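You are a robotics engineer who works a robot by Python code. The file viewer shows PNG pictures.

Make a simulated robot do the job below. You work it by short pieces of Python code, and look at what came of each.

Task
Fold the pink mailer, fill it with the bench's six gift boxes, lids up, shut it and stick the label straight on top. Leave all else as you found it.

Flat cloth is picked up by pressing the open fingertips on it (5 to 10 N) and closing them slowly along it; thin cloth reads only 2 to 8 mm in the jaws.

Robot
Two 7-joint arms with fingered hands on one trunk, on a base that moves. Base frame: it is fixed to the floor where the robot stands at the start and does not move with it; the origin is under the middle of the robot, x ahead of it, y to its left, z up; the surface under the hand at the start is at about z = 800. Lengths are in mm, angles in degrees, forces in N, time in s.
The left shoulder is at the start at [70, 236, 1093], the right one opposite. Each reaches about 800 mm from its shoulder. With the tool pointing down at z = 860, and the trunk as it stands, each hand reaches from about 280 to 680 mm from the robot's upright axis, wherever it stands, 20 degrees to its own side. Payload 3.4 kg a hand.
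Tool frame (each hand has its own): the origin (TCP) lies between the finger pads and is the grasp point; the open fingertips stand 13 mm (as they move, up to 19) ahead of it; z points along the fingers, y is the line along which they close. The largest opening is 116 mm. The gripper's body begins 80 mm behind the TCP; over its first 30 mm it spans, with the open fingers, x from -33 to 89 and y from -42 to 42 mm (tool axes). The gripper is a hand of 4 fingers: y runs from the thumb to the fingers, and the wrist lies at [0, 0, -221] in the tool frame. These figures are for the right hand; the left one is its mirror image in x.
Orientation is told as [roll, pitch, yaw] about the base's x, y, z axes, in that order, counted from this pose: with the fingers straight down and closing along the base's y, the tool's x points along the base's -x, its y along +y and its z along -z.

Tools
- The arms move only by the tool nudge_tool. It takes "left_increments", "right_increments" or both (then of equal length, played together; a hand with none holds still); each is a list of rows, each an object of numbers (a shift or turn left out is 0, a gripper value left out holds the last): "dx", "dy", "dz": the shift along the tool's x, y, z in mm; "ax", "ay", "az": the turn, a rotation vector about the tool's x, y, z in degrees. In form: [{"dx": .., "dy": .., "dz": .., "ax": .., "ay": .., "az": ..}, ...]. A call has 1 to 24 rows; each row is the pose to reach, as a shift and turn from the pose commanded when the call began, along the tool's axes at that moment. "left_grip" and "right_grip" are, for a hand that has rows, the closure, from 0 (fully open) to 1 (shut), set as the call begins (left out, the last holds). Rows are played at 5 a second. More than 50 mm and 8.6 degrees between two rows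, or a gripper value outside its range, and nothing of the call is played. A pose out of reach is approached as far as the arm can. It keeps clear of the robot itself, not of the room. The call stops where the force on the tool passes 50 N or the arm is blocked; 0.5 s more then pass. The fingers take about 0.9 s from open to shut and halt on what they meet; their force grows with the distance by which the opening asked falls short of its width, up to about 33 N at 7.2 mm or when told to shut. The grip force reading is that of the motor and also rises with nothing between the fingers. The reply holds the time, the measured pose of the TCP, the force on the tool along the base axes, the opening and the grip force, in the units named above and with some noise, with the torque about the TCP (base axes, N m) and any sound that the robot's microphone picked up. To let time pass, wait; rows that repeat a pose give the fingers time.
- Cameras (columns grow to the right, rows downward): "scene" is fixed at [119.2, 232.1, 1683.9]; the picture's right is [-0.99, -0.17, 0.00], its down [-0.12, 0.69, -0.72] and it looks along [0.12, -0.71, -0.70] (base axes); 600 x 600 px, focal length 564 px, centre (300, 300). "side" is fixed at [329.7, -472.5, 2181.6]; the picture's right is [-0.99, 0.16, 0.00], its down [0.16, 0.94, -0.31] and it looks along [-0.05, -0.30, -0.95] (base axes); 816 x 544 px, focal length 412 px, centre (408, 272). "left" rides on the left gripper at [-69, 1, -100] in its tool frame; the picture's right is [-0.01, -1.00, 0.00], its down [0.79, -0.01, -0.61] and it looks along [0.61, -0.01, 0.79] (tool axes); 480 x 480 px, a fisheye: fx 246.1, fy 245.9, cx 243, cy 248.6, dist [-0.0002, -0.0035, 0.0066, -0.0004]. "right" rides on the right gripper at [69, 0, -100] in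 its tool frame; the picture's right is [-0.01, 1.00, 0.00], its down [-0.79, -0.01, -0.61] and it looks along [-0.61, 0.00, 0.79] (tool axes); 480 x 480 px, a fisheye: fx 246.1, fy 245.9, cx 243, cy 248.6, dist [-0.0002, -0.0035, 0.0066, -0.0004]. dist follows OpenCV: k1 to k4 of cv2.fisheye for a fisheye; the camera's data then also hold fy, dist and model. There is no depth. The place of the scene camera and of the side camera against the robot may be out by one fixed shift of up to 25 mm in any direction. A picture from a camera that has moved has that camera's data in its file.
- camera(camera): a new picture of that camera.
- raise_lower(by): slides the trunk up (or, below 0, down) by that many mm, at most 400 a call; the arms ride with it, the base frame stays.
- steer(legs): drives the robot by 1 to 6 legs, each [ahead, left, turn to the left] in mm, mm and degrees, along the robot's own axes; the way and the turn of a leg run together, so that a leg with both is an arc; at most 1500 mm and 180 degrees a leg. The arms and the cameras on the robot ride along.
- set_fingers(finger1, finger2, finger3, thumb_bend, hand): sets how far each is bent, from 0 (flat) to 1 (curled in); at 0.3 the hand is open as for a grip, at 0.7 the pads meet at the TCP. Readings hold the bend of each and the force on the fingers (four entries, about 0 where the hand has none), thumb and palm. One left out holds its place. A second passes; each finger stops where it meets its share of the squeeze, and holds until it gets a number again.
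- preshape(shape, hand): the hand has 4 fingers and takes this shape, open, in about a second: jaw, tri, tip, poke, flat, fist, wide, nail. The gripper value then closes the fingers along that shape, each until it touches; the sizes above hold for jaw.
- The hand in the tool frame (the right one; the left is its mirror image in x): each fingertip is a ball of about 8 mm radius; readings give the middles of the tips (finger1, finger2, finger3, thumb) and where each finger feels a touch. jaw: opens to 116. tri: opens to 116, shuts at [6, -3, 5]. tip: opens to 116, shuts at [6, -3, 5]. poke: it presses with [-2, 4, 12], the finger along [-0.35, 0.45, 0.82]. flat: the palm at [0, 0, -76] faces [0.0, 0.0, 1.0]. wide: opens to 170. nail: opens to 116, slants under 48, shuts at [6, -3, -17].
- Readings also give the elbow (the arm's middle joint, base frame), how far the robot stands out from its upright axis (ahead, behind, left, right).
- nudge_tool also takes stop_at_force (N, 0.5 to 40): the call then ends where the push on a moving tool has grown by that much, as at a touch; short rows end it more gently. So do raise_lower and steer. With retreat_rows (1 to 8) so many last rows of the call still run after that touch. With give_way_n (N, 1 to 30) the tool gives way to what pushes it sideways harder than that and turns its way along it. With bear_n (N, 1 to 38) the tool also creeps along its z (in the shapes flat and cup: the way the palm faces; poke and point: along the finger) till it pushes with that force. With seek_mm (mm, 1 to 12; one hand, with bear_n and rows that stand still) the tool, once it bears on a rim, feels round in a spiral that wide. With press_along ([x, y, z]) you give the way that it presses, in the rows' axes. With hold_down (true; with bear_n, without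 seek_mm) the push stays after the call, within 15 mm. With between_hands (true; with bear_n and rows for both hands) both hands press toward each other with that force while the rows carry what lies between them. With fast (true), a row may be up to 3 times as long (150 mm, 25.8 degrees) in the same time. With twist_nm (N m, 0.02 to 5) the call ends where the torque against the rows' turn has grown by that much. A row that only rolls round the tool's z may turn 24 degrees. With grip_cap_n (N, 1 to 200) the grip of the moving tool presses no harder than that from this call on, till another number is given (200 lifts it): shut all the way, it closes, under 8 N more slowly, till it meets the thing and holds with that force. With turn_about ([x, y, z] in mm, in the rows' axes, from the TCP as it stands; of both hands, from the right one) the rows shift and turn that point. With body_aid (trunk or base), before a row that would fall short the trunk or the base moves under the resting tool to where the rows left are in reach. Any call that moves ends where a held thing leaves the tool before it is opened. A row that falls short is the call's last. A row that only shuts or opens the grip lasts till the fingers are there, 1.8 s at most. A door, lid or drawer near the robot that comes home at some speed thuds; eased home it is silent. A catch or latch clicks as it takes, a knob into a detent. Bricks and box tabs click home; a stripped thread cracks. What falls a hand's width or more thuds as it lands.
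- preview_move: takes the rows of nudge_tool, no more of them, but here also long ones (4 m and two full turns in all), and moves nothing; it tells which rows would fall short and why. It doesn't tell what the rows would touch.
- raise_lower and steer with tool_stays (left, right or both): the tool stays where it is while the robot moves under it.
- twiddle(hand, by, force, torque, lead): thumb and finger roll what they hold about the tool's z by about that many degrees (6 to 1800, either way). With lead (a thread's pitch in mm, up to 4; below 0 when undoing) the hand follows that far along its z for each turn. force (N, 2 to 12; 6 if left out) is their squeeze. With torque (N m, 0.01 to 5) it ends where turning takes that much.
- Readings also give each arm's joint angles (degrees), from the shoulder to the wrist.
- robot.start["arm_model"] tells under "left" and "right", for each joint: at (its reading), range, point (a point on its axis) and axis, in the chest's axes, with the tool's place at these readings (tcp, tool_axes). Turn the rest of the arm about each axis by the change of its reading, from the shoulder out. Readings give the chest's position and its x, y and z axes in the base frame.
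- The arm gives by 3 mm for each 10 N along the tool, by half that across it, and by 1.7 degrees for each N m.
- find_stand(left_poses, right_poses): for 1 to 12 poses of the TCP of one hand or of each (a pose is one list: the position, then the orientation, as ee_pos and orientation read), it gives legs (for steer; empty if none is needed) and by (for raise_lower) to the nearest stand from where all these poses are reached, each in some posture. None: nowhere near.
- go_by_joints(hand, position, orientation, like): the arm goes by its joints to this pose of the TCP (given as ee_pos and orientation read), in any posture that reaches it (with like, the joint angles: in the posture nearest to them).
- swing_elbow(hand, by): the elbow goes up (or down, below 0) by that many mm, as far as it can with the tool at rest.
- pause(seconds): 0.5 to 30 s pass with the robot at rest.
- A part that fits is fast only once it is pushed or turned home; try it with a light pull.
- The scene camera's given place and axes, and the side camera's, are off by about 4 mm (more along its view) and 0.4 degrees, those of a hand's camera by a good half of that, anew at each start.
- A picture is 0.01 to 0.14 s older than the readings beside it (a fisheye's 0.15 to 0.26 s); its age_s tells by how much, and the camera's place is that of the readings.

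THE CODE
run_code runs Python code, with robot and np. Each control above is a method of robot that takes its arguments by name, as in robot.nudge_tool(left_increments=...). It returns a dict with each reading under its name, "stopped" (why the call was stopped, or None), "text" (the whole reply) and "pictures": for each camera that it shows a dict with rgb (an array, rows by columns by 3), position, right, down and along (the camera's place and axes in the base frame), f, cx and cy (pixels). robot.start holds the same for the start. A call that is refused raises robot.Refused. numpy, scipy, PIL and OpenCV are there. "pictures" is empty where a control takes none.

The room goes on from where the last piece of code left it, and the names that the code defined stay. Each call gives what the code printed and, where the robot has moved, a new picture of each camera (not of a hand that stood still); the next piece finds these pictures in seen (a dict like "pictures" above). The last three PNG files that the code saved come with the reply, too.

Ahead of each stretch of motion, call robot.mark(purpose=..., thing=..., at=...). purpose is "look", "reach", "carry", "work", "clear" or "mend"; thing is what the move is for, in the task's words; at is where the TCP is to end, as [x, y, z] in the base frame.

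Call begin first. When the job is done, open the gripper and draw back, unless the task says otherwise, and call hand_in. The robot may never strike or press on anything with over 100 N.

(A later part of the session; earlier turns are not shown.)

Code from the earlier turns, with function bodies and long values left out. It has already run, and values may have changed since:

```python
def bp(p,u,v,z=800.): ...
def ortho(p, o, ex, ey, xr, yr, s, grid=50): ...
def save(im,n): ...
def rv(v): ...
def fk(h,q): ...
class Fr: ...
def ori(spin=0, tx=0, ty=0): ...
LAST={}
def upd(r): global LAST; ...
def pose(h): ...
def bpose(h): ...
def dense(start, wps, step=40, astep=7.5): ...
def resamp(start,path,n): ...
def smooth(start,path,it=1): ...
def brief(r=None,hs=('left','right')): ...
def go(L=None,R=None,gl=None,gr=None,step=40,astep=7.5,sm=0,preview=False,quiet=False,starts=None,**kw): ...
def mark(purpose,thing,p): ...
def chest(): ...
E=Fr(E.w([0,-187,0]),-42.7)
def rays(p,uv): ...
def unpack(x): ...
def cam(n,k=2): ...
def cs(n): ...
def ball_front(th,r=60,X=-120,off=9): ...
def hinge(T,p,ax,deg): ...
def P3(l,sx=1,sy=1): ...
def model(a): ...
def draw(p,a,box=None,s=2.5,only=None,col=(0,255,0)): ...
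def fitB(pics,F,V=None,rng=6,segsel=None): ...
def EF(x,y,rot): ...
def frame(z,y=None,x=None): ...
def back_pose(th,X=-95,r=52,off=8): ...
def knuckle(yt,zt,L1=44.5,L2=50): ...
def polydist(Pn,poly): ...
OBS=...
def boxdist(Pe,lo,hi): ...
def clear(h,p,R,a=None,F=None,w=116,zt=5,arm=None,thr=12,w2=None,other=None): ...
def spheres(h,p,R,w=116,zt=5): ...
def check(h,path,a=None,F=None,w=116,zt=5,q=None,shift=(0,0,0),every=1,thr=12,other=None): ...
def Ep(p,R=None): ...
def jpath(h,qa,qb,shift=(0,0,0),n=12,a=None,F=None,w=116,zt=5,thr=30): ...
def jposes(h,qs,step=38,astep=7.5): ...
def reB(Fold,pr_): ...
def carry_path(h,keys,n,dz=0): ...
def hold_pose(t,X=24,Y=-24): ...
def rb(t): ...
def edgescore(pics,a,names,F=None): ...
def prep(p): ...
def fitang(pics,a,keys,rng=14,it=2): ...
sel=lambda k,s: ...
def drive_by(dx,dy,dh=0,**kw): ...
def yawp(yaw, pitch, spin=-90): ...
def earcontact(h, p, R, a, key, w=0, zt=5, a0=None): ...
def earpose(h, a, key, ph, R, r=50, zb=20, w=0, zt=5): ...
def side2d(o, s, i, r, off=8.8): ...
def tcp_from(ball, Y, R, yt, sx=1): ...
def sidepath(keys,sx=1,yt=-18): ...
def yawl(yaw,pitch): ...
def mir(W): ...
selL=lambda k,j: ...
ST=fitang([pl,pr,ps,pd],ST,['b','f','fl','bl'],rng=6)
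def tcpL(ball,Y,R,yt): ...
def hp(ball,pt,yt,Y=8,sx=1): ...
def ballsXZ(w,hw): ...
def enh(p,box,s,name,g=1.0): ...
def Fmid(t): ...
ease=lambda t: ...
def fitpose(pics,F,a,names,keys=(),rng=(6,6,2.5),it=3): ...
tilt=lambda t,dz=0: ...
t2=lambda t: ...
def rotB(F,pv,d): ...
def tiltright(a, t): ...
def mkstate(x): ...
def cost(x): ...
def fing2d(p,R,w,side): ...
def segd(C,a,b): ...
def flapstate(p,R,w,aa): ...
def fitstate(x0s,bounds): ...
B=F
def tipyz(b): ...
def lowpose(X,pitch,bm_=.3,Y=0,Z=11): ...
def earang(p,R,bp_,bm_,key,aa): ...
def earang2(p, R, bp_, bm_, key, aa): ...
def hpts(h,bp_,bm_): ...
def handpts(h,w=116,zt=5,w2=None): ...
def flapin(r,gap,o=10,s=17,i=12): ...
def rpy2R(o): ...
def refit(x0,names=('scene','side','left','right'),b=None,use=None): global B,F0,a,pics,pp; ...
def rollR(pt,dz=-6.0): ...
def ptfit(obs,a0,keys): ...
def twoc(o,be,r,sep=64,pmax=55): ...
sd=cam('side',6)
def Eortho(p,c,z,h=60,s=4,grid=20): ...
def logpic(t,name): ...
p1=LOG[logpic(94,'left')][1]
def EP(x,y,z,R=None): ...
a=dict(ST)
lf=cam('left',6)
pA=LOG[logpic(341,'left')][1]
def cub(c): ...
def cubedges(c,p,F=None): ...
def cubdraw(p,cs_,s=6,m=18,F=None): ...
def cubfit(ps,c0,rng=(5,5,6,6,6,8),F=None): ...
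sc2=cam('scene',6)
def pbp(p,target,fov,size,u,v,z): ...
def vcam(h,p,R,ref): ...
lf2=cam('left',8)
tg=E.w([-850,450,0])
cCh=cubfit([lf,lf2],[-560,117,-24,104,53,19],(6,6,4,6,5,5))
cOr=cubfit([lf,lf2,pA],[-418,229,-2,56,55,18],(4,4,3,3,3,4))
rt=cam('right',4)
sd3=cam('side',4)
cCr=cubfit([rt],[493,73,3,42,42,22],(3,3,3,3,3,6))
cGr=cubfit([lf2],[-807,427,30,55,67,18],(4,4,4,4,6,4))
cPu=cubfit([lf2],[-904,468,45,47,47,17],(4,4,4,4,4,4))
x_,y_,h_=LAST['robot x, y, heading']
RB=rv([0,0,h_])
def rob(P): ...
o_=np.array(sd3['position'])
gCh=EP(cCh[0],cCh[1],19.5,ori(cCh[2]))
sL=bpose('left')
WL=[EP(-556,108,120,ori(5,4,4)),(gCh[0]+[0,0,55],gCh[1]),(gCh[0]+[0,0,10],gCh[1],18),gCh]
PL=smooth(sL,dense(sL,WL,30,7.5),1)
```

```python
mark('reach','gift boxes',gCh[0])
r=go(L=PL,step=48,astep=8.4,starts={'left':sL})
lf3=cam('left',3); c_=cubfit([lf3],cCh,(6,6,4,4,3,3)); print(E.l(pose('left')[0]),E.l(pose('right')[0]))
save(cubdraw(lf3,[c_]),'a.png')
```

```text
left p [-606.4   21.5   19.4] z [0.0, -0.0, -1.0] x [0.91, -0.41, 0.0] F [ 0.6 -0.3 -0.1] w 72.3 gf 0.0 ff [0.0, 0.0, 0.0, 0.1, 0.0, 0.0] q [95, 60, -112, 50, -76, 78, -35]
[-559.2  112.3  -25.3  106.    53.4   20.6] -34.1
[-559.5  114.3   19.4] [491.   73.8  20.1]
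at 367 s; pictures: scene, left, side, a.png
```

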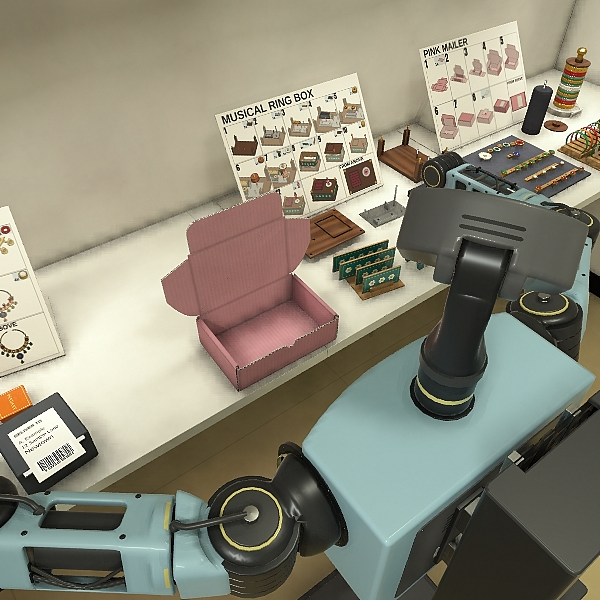

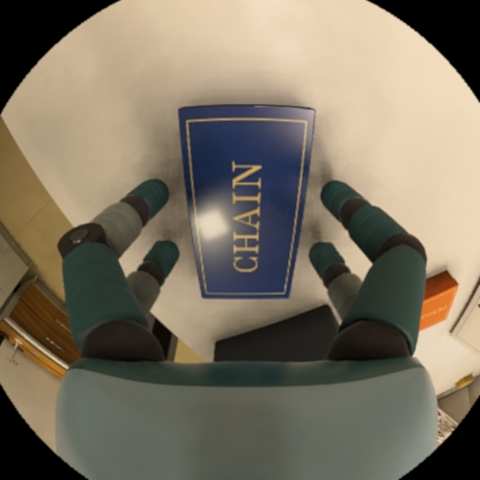

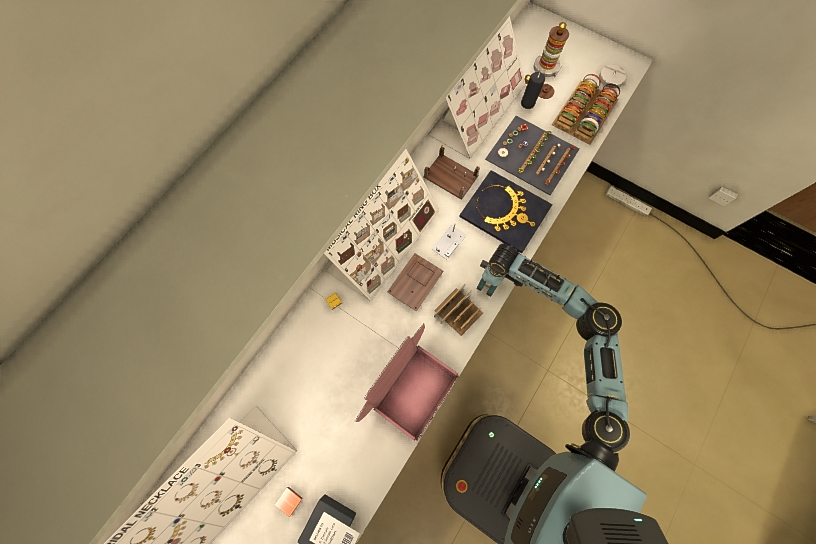

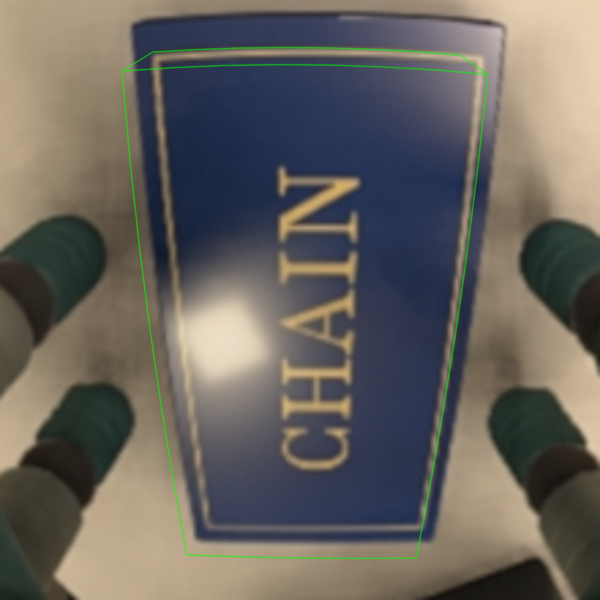

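```python
def rect(p,uvs,z,F=None):
    P_=np.array([(F or E).l(bp(p,u,v,800+z))[:2] for u,v in uvs]); c=P_.mean(0); e1=(P_[1]-P_[0]+P_[2]-P_[3])/2; e2=(P_[3]-P_[0]+P_[2]-P_[1])/2
    print('c',c.round(1),'e1 %.1f @%.1f'%(np.linalg.norm(e1),np.degrees(np.arctan2(e1[1],e1[0]))),'e2 %.1f @%.1f'%(np.linalg.norm(e2),np.degrees(np.arctan2(e2[1],e2[0])))); return c
c_=rect(lf3,[(179,108),(315,110),(290,298),(202,298)],22)
sL=bpose('left'); sR=bpose('right')
gCh=EP(c_[0]*.5+cCh[0]*.5,c_[1]*.5+cCh[1]*.5,18.5,ori(-25)); gC=EP(493.7,74,18.5,yawp(2.1,0))
mark('reach','gift boxes',gCh[0])
r=go(L=[gCh,gCh],R=[gC,gC],gl=1,gr=1,grip_cap_n=10)
print(LAST['left_fingertips'],LAST['right_fingertips'])
```

```text
c [-563.6  117.7] e1 53.8 @65.3 e2 107.7 @-24.5
  >> left_touch: [[-18.8, 28.9, 3.7], [19.0, 28.2, 4.6], [19.1, -27.2, 4.8], [-18.7, -26.4, 3.3]]
  >> right_touch: [[18.9, 22.0, 4.6], [-18.7, 21.9, 4.5], [-19.7, -22.2, 4.8], [17.5, -20.1, 4.1]]
left p [-608.6   23.2   19.1] z [0.0, -0.0, -1.0] x [0.91, -0.41, 0.0] F [ 0.1  0.2 -0.5] w 49.9 gf 9.6 ff [8.7, 8.8, 9.0, 0.1, 8.5, 0.1] q [94, 59, -112, 49, -76, 78, -36]
right p [448.6  -3.6  17.6] z [0.0, -0.01, -1.0] x [0.05, -1.0, 0.01] F [-0.4 -0.2 -0.5] w 39.0 gf 9.7 ff [8.6, 8.7, 8.5, 0.0, 8.8, 0.0] q [73, 68, -76, 67, 85, -86, -94]
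[[-18.6, 33.2, 2.9], [18.8, 34.2, 3.7], [18.6, -33.3, 5.7], [-18.3, -32.2, 3.7]] [[19.2, 27.5, 3.8], [-18.6, 27.0, 5.0], [-19.3, -26.7, 3.7], [18.0, -26.8, 3.9]]
at 369 s; pictures: scene, right, left, side
```

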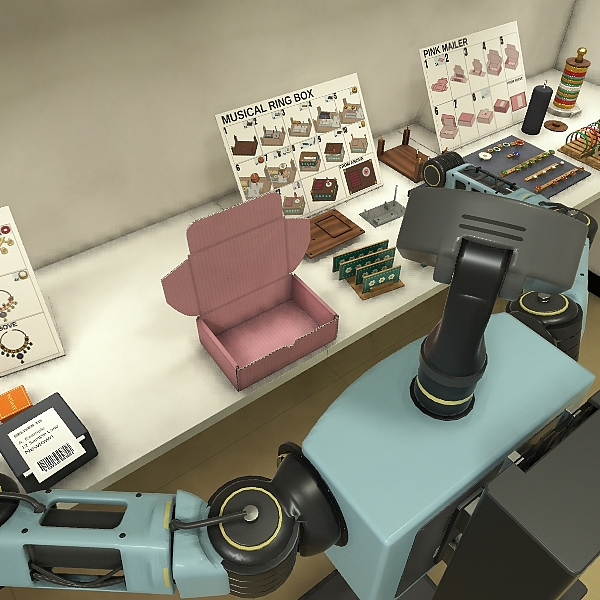

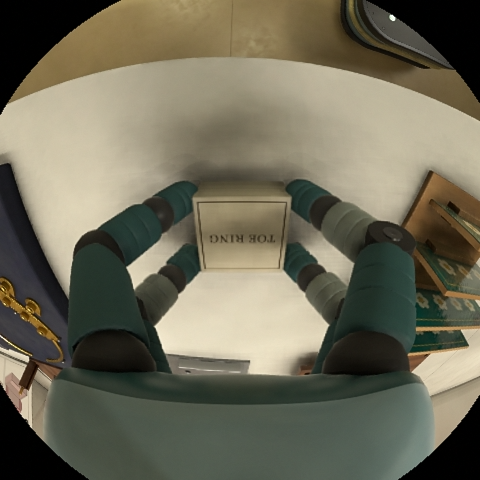

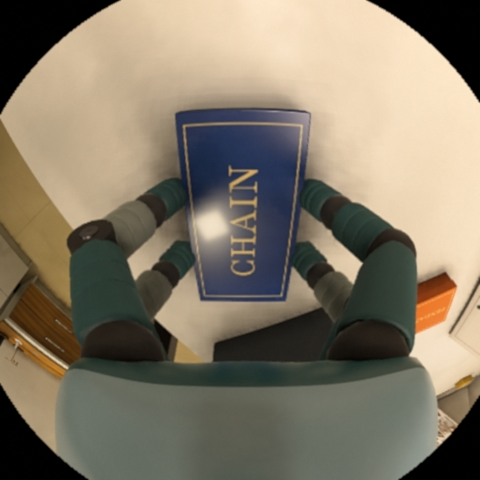

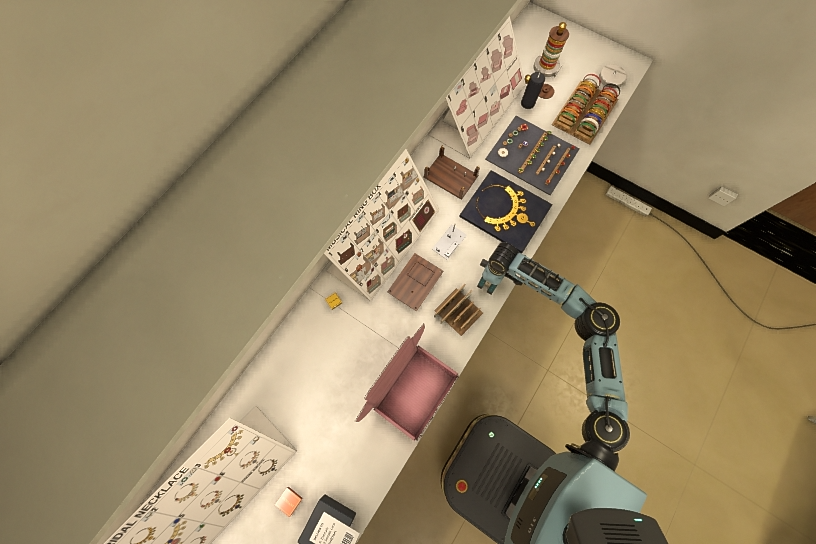

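```python
def mfit(names=('scene','side')):
    global B
    ps=[cam(n,3) for n in names]; F,aa=fitpose(ps,B,ST,['f','dr','dl','tuck','lid'],keys=(),rng=(5,5,2)); B=F; return ps
ps=mfit(); save(draw(ps[0],ST,(140,180,360,400),4),'s.png')
sL=bpose('left'); sR=bpose('right')
pc=np.array([0,10,21.2]); Rv=yawl(0,0)
WL=[(sL[0]+[0,0,50],sL[1]),EP(-548,100,150,ori(-12)),EP(-470,85,172,ori(5)),EP(-300,75,168,ori(45)),(np.array([-130,0,135.]),ori(78)),(pc+[-15,-2,100],Rv),(pc+[0,0,55],Rv),(pc+[0,0,8],Rv,20),(pc,Rv,5)]
PL=smooth(sL,dense(sL,WL,40,8),1)
WR=[(sR[0]+[0,0,50],sR[1]),EP(475,72,112,yawp(2,0)),EP(400,70,128,yawp(1,0)),(np.array([215,-10,128.]),yawp(0,0))]
PR=smooth(sR,dense(sR,WR,30,8),1); print(len(PL),len(PR))
q=check('left',PL,ST,w=50,thr=14,every=5); q=check('right',PR,ST,w=40,thr=14,every=5,other=spheres('left',pc,Rv,50))
```

```text
E [47.8 84.   0. ] -1.95 {}
29 12
0 [-610.   11.   44.] [98, 59, -111, 49, -77, 81, -35]  {}
5 [-570.   -8.  157.] [114, 65, -110, 66, -82, 96, -5]  {}
10 [-415.  -19.  170.] [117, 62, -109, 91, -77, 95, 58]  {}
15 [-239.  -10.  152.] [114, 39, -108, 94, -72, 87, 112]  {}
20 [-53.   5. 126.] [108, 5, -107, 69, -68, 83, 145]  {}
25 [ 0. 10. 45.] [99, -8, -111, 56, -70, 77, 148]  {}
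27 [ 0. 10. 25.] [96, -8, -112, 55, -71, 75, 148]  {'tip-bench': 11, 'tip-base': 9}
28 [ 0. 10. 21.] [96, -8, -112, 55, -71, 75, 148]  {'tip-bench': 7, 'tip-base': 5}
0 [447.   5.  43.] [76, 68, -75, 66, 85, -90, -95]  {'knuck-rack': 10, 'fing-rack': 4}
1 [445.   5.  67.] [78, 68, -75, 68, 84, -93, -94]  {'fing-rack': 13}
5 [377.  -0. 123.] [83, 68, -72, 81, 86, -101, -80]  {}
10 [242.  -8. 128.] [84, 60, -72, 96, 88, -102, -54]  {}
11 [215. -10. 128.] [84, 57, -73, 98, 88, -102, -49]  {}
at 369 s; pictures: s.png
```

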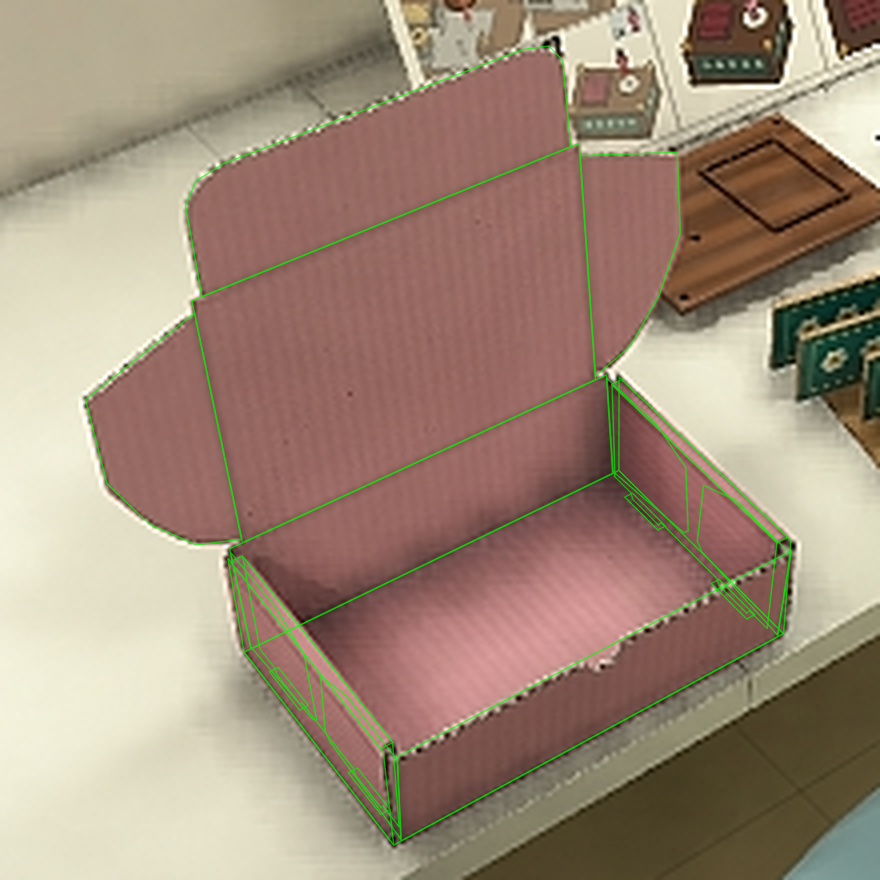

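```python
mark('carry','gift boxes',pc)
r=go(L=PL,R=PR,step=49,astep=8.5,starts={'left':sL,'right':sR})
```

```text
>> left_touch: [[-18.9, 27.8, 3.9], [18.5, 27.9, 4.5], [19.4, -27.1, 4.7], [-18.6, -27.8, 3.7]]
  >> right_touch: [[19.3, 22.3, 4.5], [-18.5, 22.4, 5.6], [-19.4, -21.7, 4.2], [17.8, -21.0, 4.8]]
  >> left_touch: [[-18.5, 27.5, 3.9], [19.2, 28.0, 4.4], [19.1, -27.1, 4.7], [-18.5, -27.0, 3.8]]
  >> right_touch: [[19.4, 21.7, 4.0], [-18.6, 21.6, 5.0], [-20.0, -22.3, 4.9], [18.1, -21.0, 3.8]]
left p [ 0.4  9.2 22.3] z [-0.0, 0.0, -1.0] x [0.0, 1.0, 0.0] F [-0.7  0.1  6.3] w 50.2 gf 10.0 ff [8.7, 8.7, 9.0, 0.0, 9.0, 0.0] q [98, -8, -115, 57, -69, 73, 149]
right p [215.8 -12.1 127.7] z [-0.01, 0.01, -1.0] x [0.0, -1.0, -0.01] F [0.6 1.  0.2] w 39.0 gf 9.7 ff [8.6, 8.7, 8.5, 0.1, 8.8, 0.0] q [84, 58, -73, 99, 89, -102, -48]
at 377 s; pictures: scene, right, left, side
```

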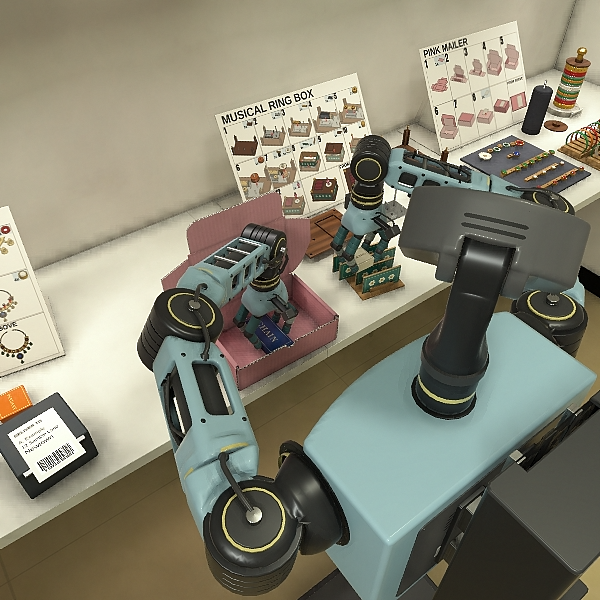

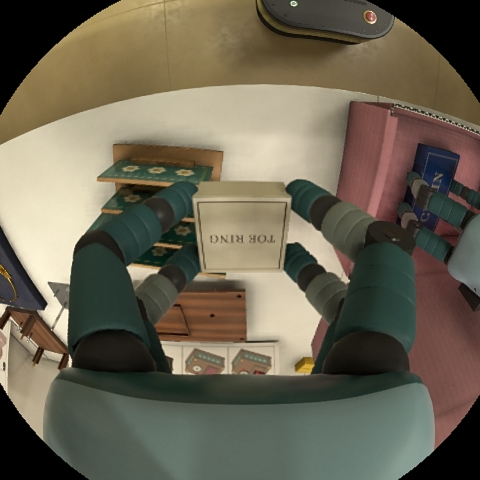

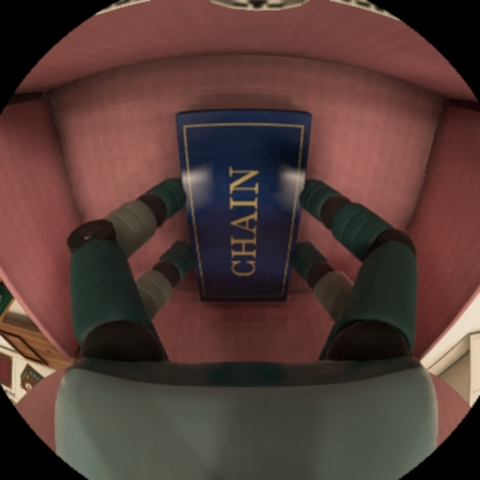

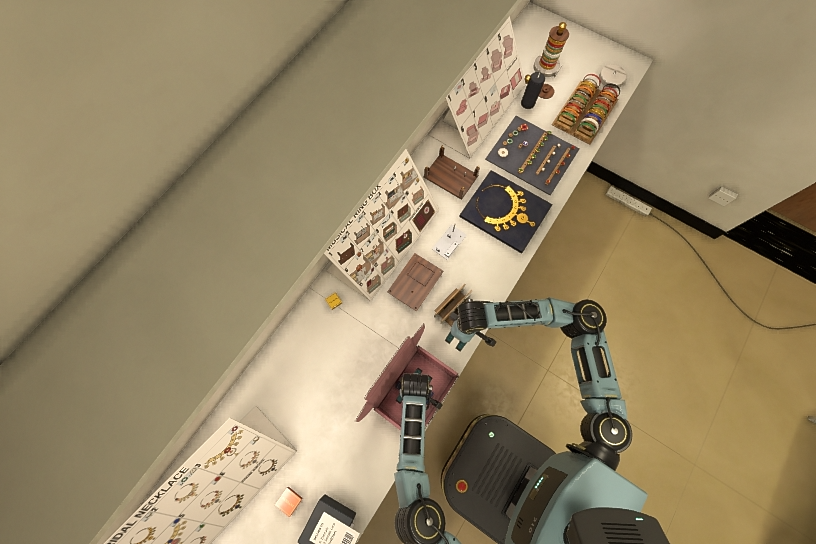

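```python
def pair(PL_,PR_,sL,sR,wl,wr,thr=25):
    n=max(len(PL_),len(PR_)); A_=resamp(sL,PL_,n); B_=resamp(sR,PR_,n); bad={}
    for i,((p,R),(p2,R2)) in enumerate(zip(A_,B_)):
        W2,r2=spheres('right',p2,R2,wr); W1,r1=spheres('left',p,R,wl); d=(np.linalg.norm(W1[:,None]-W2[None],axis=2)-r1[:,None]-r2[None]).min()
        if d<thr: bad[i]=round(d)
    print('hand-hand',bad)
sL=(pc,Rv); sR=bpose('right')
WL=[(pc+[0,0,45],Rv),(pc+[-8,-3,95],Rv),(np.array([-110,0,125.]),ori(80)),(np.array([-240,10,150.]),ori(52)),EP(-330,135,160,ori(25))]
PL=smooth(sL,dense(sL,WL,36,8),1)
pcr=np.array([0,12,41.5]); Rr=yawp(0,0)
WR=[(np.array([195,-8,128.]),Rr,7),(np.array([110,0,122.]),Rr,28),(pcr+[15,0,65],Rr,30),(pcr+[0,0,35],Rr,30),(pcr+[0,0,6],Rr,15),(pcr,Rr)]
PR=smooth(sR,dense(sR,WR,30,8),1); print(len(PL),len(PR))
pair(PL,PR,sL,sR,74,40); q=check('left',PL,ST,w=74,thr=14,every=5); q=check('right',PR,ST,w=40,thr=14,every=7)
```

```text
15 17
hand-hand {}
0 [ 0. 10. 44.] [100, -8, -113, 56, -68, 76, 148]  {}
5 [-76.   2. 122.] [110, 10, -110, 75, -66, 80, 142]  {}
10 [-241.   11.  149.] [114, 36, -110, 88, -71, 86, 98]  {}
14 [-379.   38.  160.] [114, 48, -111, 77, -74, 91, 52]  {}
0 [211. -11. 128.] [84, 57, -74, 99, 89, -102, -48]  {}
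7 [109.   0. 121.] [85, 41, -76, 94, 87, -101, -37]  {}
14 [ 0. 12. 62.] [82, 22, -81, 82, 81, -95, -30]  {}
16 [ 0. 12. 42.] [80, 22, -82, 82, 80, -93, -30]  {}
at 377 s; pictures: none, as the robot has not moved
```

```python
mark('carry','gift boxes',pcr)
r=go(L=PL,R=PR,step=49,astep=8.5,starts={'left':sL,'right':sR},gl=1-74/116)
lf4=cam('left',3); c_=cubfit([lf4],cOr,(5,5,3,2,2,2)); save(cubdraw(lf4,[c_]),'a.png')
```

```text
>> right_touch: [[19.5, 22.3, 4.1], [-19.0, 22.4, 5.0], [-18.4, -22.6, 4.5], [17.3, -20.7, 3.4]]
left p [-378.5   38.8  159. ] z [-0.0, 0.01, -1.0] x [0.89, 0.45, 0.0] F [ 0.2  0.5 -0.3] w 73.4 gf 0.1 ff [0.0, 0.1, 0.0, 0.0, 0.0, 0.1] q [115, 48, -111, 78, -74, 91, 53]
right p [ 0.5 11.9 41.5] z [0.0, -0.0, -1.0] x [0.0, -1.0, 0.0] F [ 0.1  0.4 -0.7] w 39.0 gf 9.6 ff [8.6, 8.7, 8.4, 0.0, 8.9, 0.0] q [81, 22, -83, 82, 81, -92, -30]
[-416.1  229.7   -1.3   56.    56.    19.3] -61.5
at 381 s; pictures: scene, right, left, side, a.png
```

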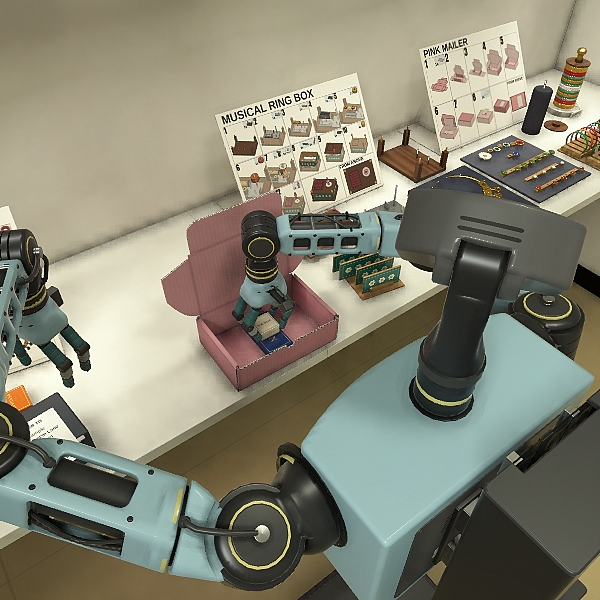

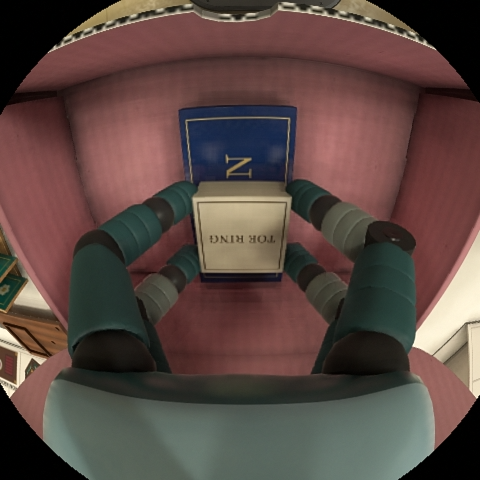

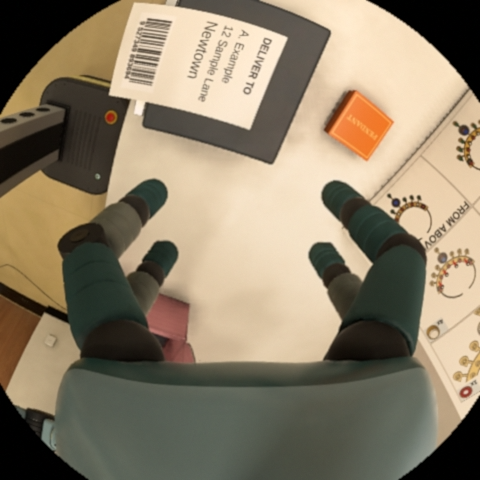

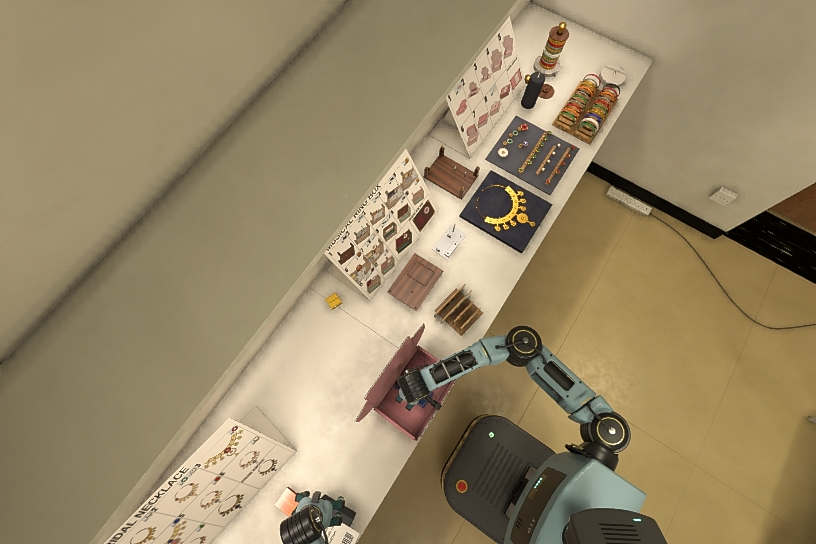

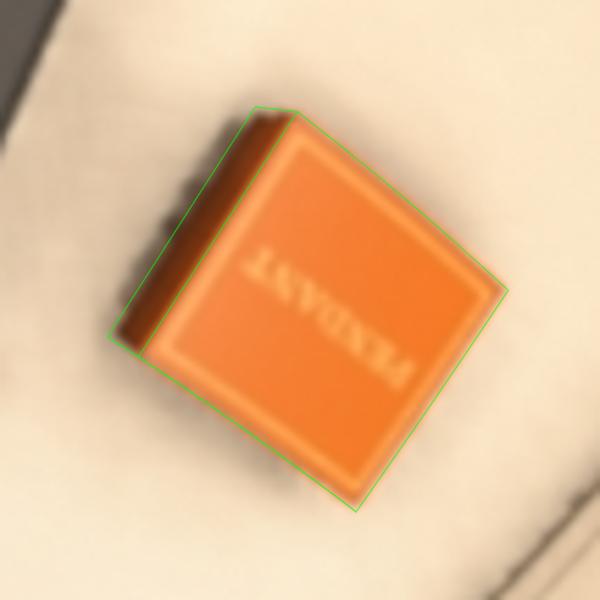

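```python
cOr=c_
r=go(R=[(pcr+[0,0,-3],Rr),(pcr+[0,0,-6],Rr)],stop_at_force=2,starts={'right':(pcr,Rr)})
sR=bpose('right')
WR=[(sR[0]+[0,0,40],Rr),(np.array([15,-8,110.]),Rr),(np.array([150,-110,170.]),yawp(0,0))]
PR=smooth(sR,dense(sR,WR,36,8),1); q=check('right',PR,ST,w=64,thr=12,every=7)
mark('clear','gift boxes',PR[-1][0])
r=go(R=PR,step=49,gr=1-64/116)
# shelf under the bench
def pray(p,target,fov,size,u,v):
    o=np.array(p['position']); zz=np.array(target,float)-o; zz/=np.linalg.norm(zz); r=np.cross(zz,(0,0,1)); r/=np.linalg.norm(r); d=np.cross(zz,r)
    return E.l(o),E.R.T@(zz*size/2/np.tan(np.radians(fov/2))+(u-size/2)*r+(v-size/2)*d)
o_,w_=pray(p1,E.w([600,0,-400]),100,900,35,582); Ps=o_+w_*(555-o_[1])/w_[1]; print(Ps)
for uv in((140,655),(337,474)): o_,w_=pray(p1,E.w([600,0,-400]),100,900,*uv); print(o_+w_*(Ps[2]-o_[2])/w_[2])
```

```text
>> right_touch: [[19.3, 22.4, 4.8], [-17.9, 22.5, 5.3], [-19.5, -22.6, 4.5], [18.3, -21.3, 4.1]]
  >> stopped in row 2 (right hand): the force on the tool changed by as much as was asked; the commanded pose now lies on the row's line, as far along as the tool got
STOPPED: stopped in row 2 (right hand): the force on the tool changed by as much as was asked; the commanded pose now lies on the row's line, as far along as the tool got
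right p [-0.4 11.4 38.6] z [0.0, -0.0, -1.0] x [0.0, -1.0, 0.0] F [0.7 0.3 0.4] w 39.0 gf 9.8 ff [8.6, 9.0, 8.7, 0.0, 9.1, 0.0] q [81, 22, -83, 82, 81, -92, -30]
0 [-0. 11. 59.] [82, 22, -82, 82, 82, -94, -30]  {}
7 [123. -90. 158.] [88, 53, -72, 117, 96, -105, -25]  {}
8 [ 150. -110.  170.] [88, 60, -69, 121, 99, -106, -27]  {}
right p [ 150.6 -110.2  169.4] z [-0.0, 0.01, -1.0] x [0.0, -1.0, -0.01] F [0.4 0.1 0.2] w 63.4 gf 0.1 ff [0.1, 0.1, 0.0, 0.1, 0.0, 0.0] q [87, 60, -68, 122, 99, -107, -26]
[ 172.4  555.  -480.6]
[  78.5  290.  -480.6]
[ 615.9  283.6 -480.6]
at 385 s; pictures: scene, right, side
```

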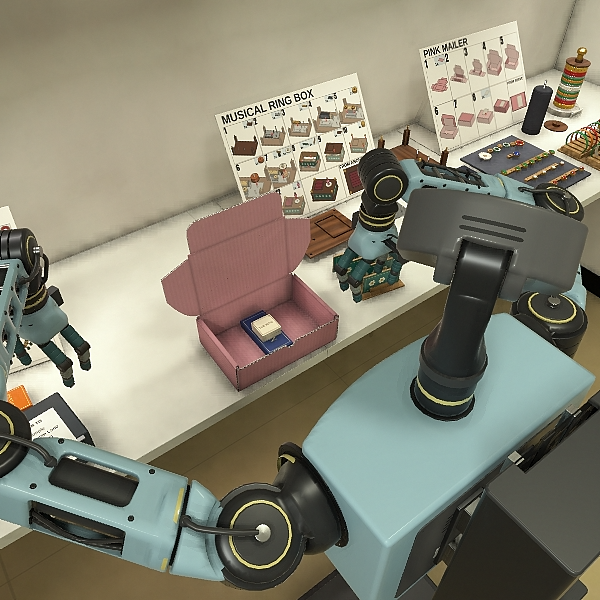

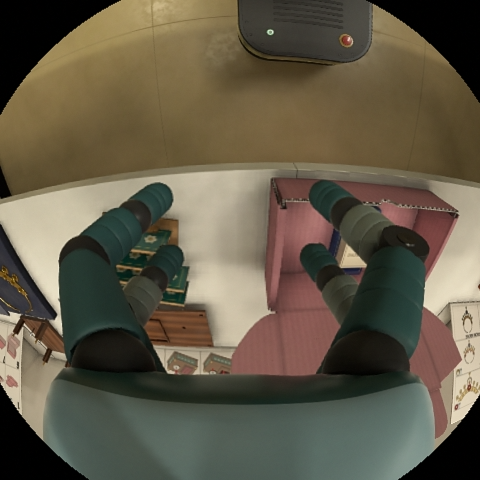

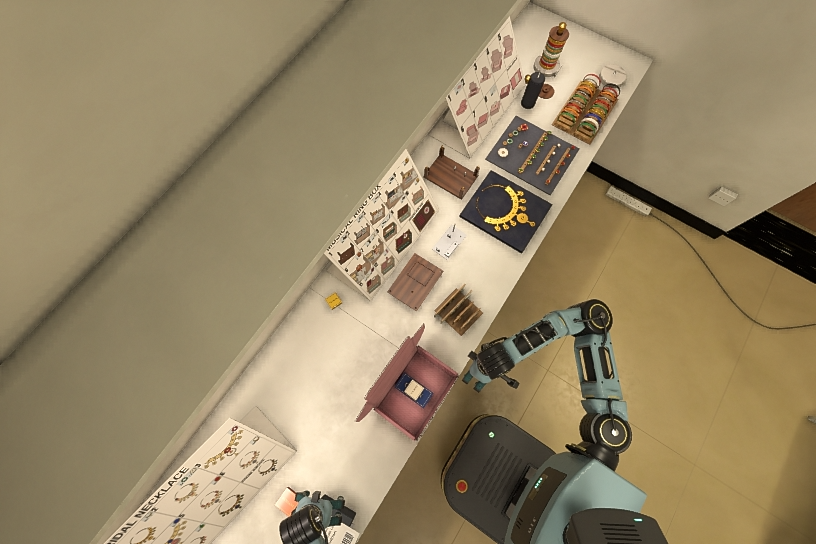

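```python
def sweep(dx,dy,dh=0,n=8,ws=(74,64),thr=20,aa=None):
    x_,y_,h_=LAST['robot x, y, heading']; c0=np.array([x_,y_,0.]); cp,cR=chest()
    for h,w_ in zip(('left','right'),ws):
        p,R=pose(h); pts=fk(h,LAST[h+'_joint angles'])[2]@cR.T+cp; out={}
        for s in np.linspace(0,1,n+1)[1:]:
            Rz=rv([0,0,dh*s]); T_=lambda P_:(P_-c0)@Rz.T+c0+E.R@np.array([dx,dy,0.])*s
            for k,v in clear(h,B.l(T_(p)),B.R.T@Rz@R,aa or ST,None,w_,5,T_(pts),thr).items(): out[k]=min(v,out.get(k,99))
        print(h,E.l(T_(p)).round(),out)
OBS['cardL']=([-715,305,0],[-298,560,60]); OBS['cardL2']=([-715,325,60],[-298,560,150]); OBS['cardL3']=([-715,355,150],[-298,560,370])
sweep(-70,85)
mark('reach','gift boxes',EP(-400,220,160))
r=drive_by(-70,85); print(E.l(pose('left')[0]),E.l(pose('right')[0]),E.l([*LAST['robot x, y, heading'][:2],800]),LAST['robot x, y, heading'])
lf4=cam('left',3); c_=cubfit([lf4],cOr,(6,6,3,1,1,1))
gO=EP(c_[0],c_[1],18.5,ori(c_[2])); sL=bpose('left')
PL=smooth(sL,dense(sL,[(gO[0]+[0,0,85],gO[1]),(gO[0]+[0,0,10],gO[1],22),gO],30,7),1); q=check('left',PL,ST,w=74,thr=14,every=5)
save(np.hstack([ortho(lf4,E.w([0,0,z]),E.R[:,0],E.R[:,1],(-520,-300),(60,340),3,20) for z in (1.4,85)]),'a.png')
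```

```text
left [-399.  222.  160.] {}
right [125.  54. 169.] {}
[-398.4  221.   159.5] [123.2  52.1 168.3] [ -98.8 -335.     0. ] [89.3, -122.9, -43.8]
[-415.   231.4    0.3   55.    55.    19.8] -47.6
0 [-455.  124.  146.] [112, 47, -111, 76, -75, 89, 46]  {}
2 [-463.  129.  118.] [109, 48, -111, 75, -76, 87, 32]  {'tip-printer': 14}
3 [-466.  131.  102.] [107, 48, -111, 74, -77, 85, 25]  {'fing-printer': 13}
4 [-468.  132.   85.] [105, 48, -112, 74, -77, 83, 25]  {'knuck-printer': 11, 'fing-printer': 8}
5 [-468.  132.   66.] [103, 48, -113, 74, -78, 81, 25]  {'knuck-printer': 4, 'fing-printer': 8}
6 [-468.  132.   47.] [102, 47, -113, 74, -78, 78, 25]  {'knuck-printer': 4, 'fing-printer': 8}
7 [-468.  132.   31.] [100, 47, -114, 74, -79, 76, 25]  {'knuck-printer': 4, 'fing-printer': 8, 'knuck-cardL': 11, 'fing-cardL': 10}
8 [-468.  132.   18.] [99, 47, -114, 73, -79, 75, 25]  {'tip-bench': 4, 'knuck-printer': 4, 'fing-printer': 8, 'knuck-cardL': 6, 'fing-cardL': 10}
at 387 s; pictures: scene, right, left, side, a.png
```

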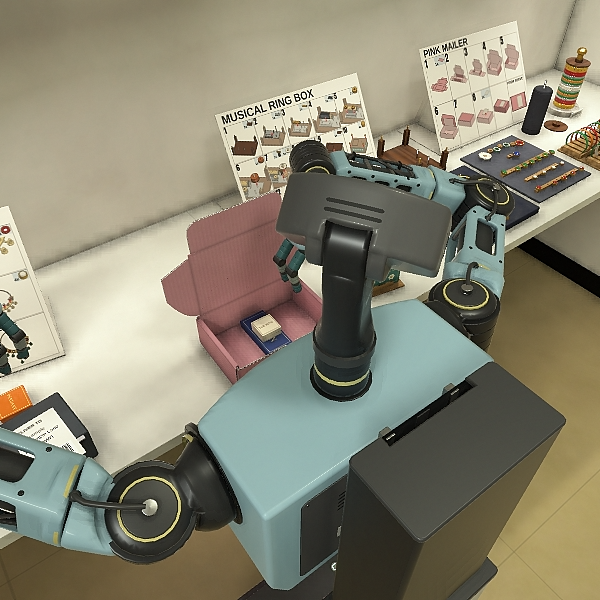

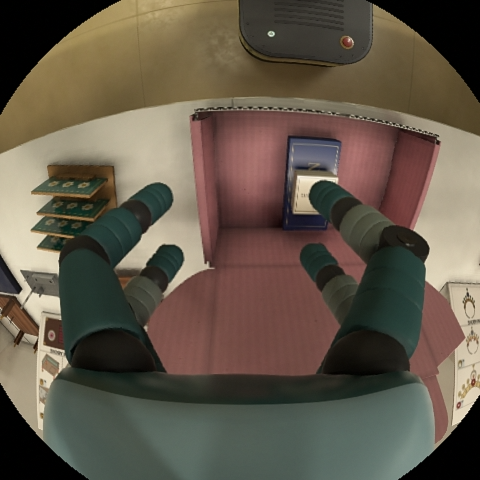

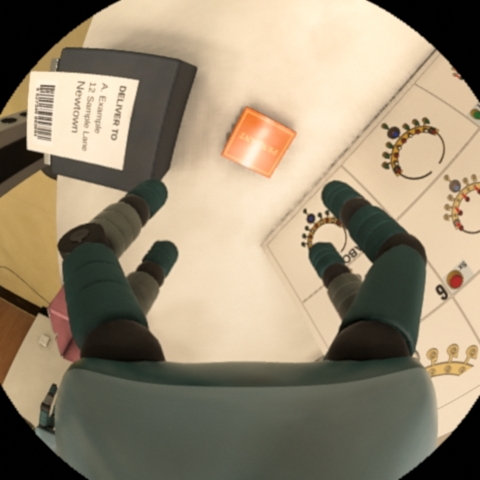

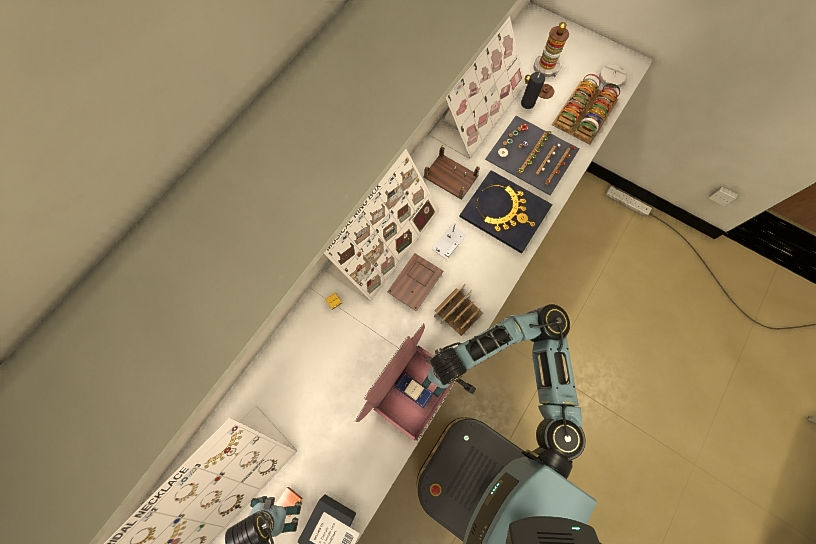

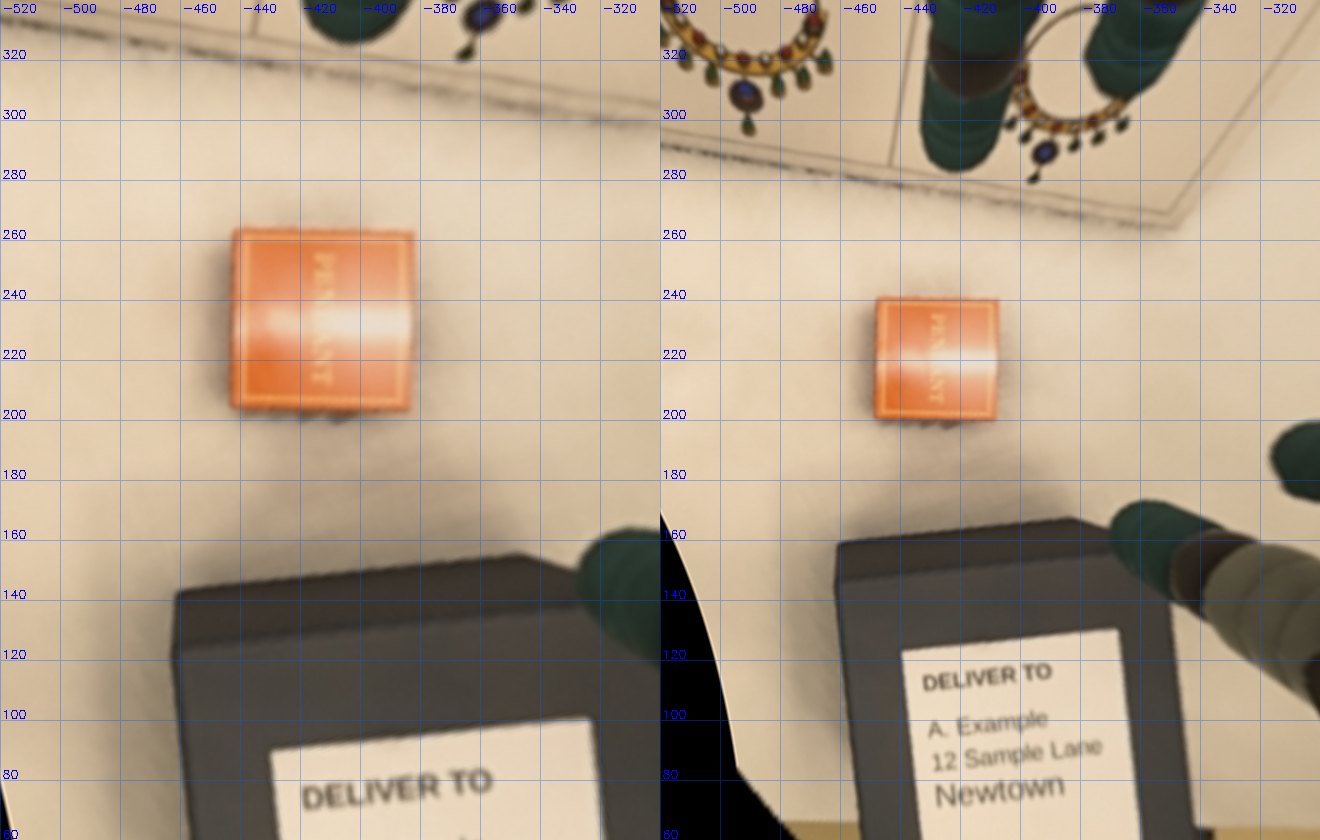

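```python
OBS['printer']=([-465,15,0],[-335,155,85])
gO=EP(-415,231,18.5,ori(-0.8))
PL=smooth(sL,dense(sL,[(gO[0]+[0,0,85],gO[1]),(gO[0]+[0,0,10],gO[1],22),gO],30,7),1)
mark('reach','gift boxes',gO[0])
r=go(L=PL,step=49,astep=8.5)
if not r.get('stopped') and np.linalg.norm(LAST['left_force'])<3:
    r=go(L=[gO],gl=1,grip_cap_n=10)
lf5=cam('left',2)
```

```text
left p [-467.8  131.2   19. ] z [-0.0, -0.0, -1.0] x [1.0, 0.02, -0.0] F [-0.6 -0.2 -0.1] w 73.4 gf 0.0 ff [0.1, 0.0, 0.0, 0.0, 0.0, 0.0] q [98, 48, -112, 74, -80, 76, 24]
left p [-467.8  130.7   18.9] z [-0.0, -0.0, -1.0] x [1.0, 0.02, -0.0] F [-0.3  0.3 -0.5] w 56.1 gf 0.0 ff [0.0, 0.1, 0.0, 0.1, 0.1, 0.0] q [98, 48, -112, 74, -80, 76, 24]
at 390 s; pictures: scene, left, side
```

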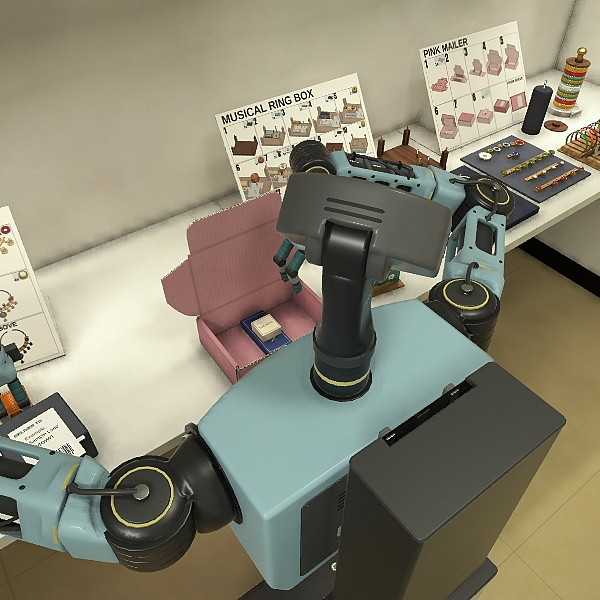

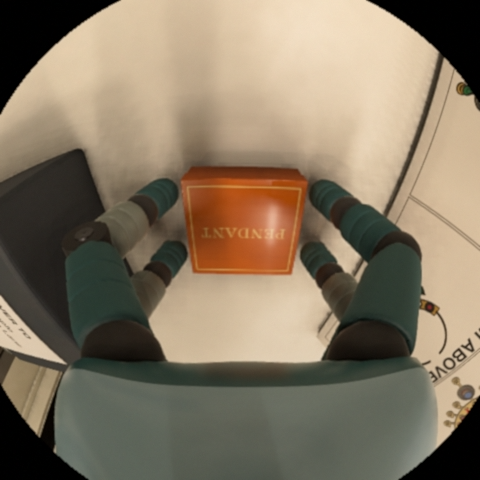

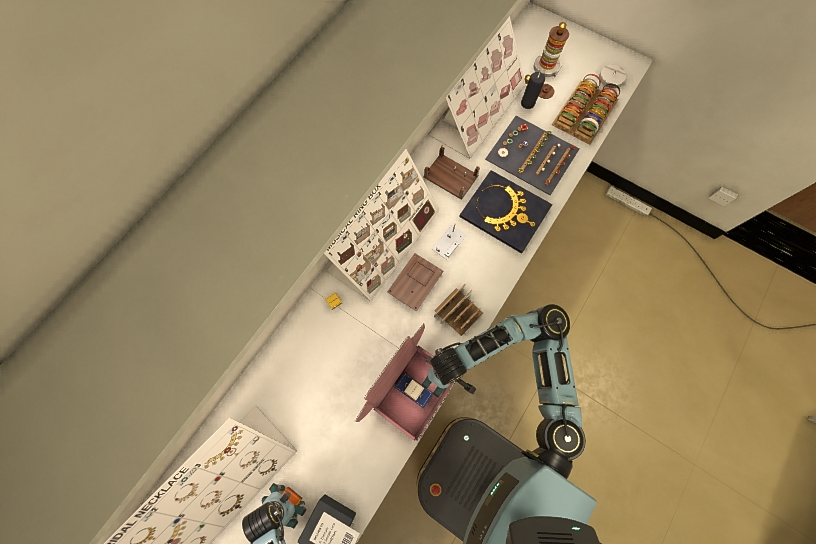

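```python
r=upd(robot.pause(seconds=0.5)); brief(r,['left'])
def carry_in(h,WP,w,step=38):
    s_=bpose(h); P_=smooth(s_,dense(s_,WP,step,8),1); check(h,P_,ST,w=w,thr=9,every=9,other=spheres('right' if h=='left' else 'left',*bpose('right' if h=='left' else 'left'),64)); return P_
sL=bpose('left'); po=np.array([-66,0,21.5]); Ro=ori(0)
PL=carry_in('left',[(sL[0]+[0,0,60],sL[1]),EP(-395,215,125,ori(0)),EP(-300,130,135,ori(-1)),(np.array([-190,0,132.]),Ro),(po+[-14,0,98],Ro),(po+[0,0,60],Ro),(po+[0,0,8],Ro,20),(po,Ro,5)],54)
print(len(PL))
```

```text
left p [-467.7  130.7   18.9] z [-0.0, -0.0, -1.0] x [1.0, 0.02, -0.0] F [-0.1 -0.3 -1.1] w 51.6 gf 9.9 ff [3.5, 3.6, 3.2, 0.0, 4.0, 0.0] q [98, 48, -112, 74, -80, 76, 24]
0 [-468.  131.   49.] [101, 48, -111, 74, -80, 80, 24]  {}
9 [-286.   21.  134.] [113, 42, -106, 107, -74, 85, 62]  {}
18 [-66.   0.  64.] [103, 1, -106, 84, -75, 77, 79]  {}
22 [-66.   0.  22.] [99, 0, -109, 83, -78, 73, 79]  {'tip-bench': 7, 'tip-base': 6}
23
at 391 s; pictures: scene, left, side
```

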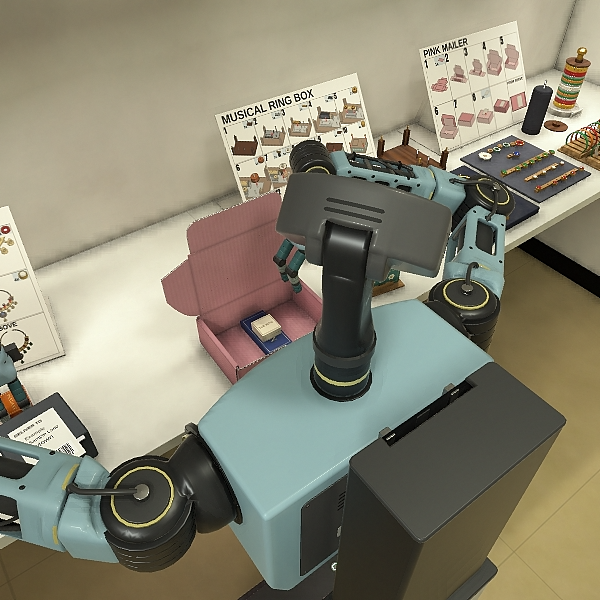

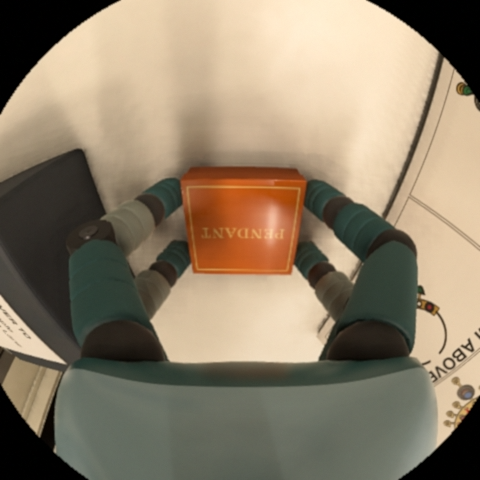

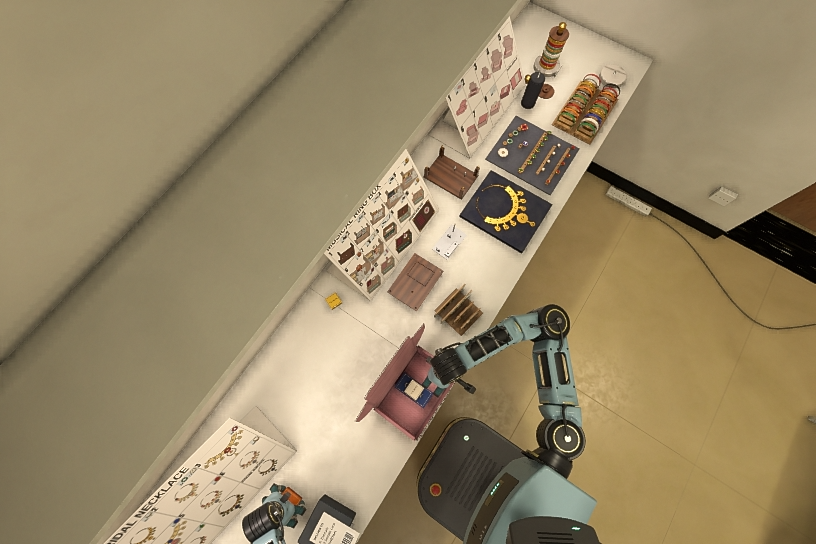

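```python
mark('carry','gift boxes',po)
r=go(L=PL,step=49,astep=8.5)
```

```text
>> left_touch: [[-19.0, 27.7, 4.9], [19.5, 27.6, 4.4], [19.0, -26.7, 4.3], [-17.8, -26.4, 4.8]]
left p [-65.6   1.2  21.3] z [0.0, 0.01, -1.0] x [1.0, -0.0, 0.0] F [ 0.6 -0.6  2. ] w 50.2 gf 9.6 ff [8.7, 9.3, 8.8, 0.0, 8.9, 0.1] q [100, 0, -110, 85, -78, 71, 80]
at 397 s; pictures: scene, left, side
```

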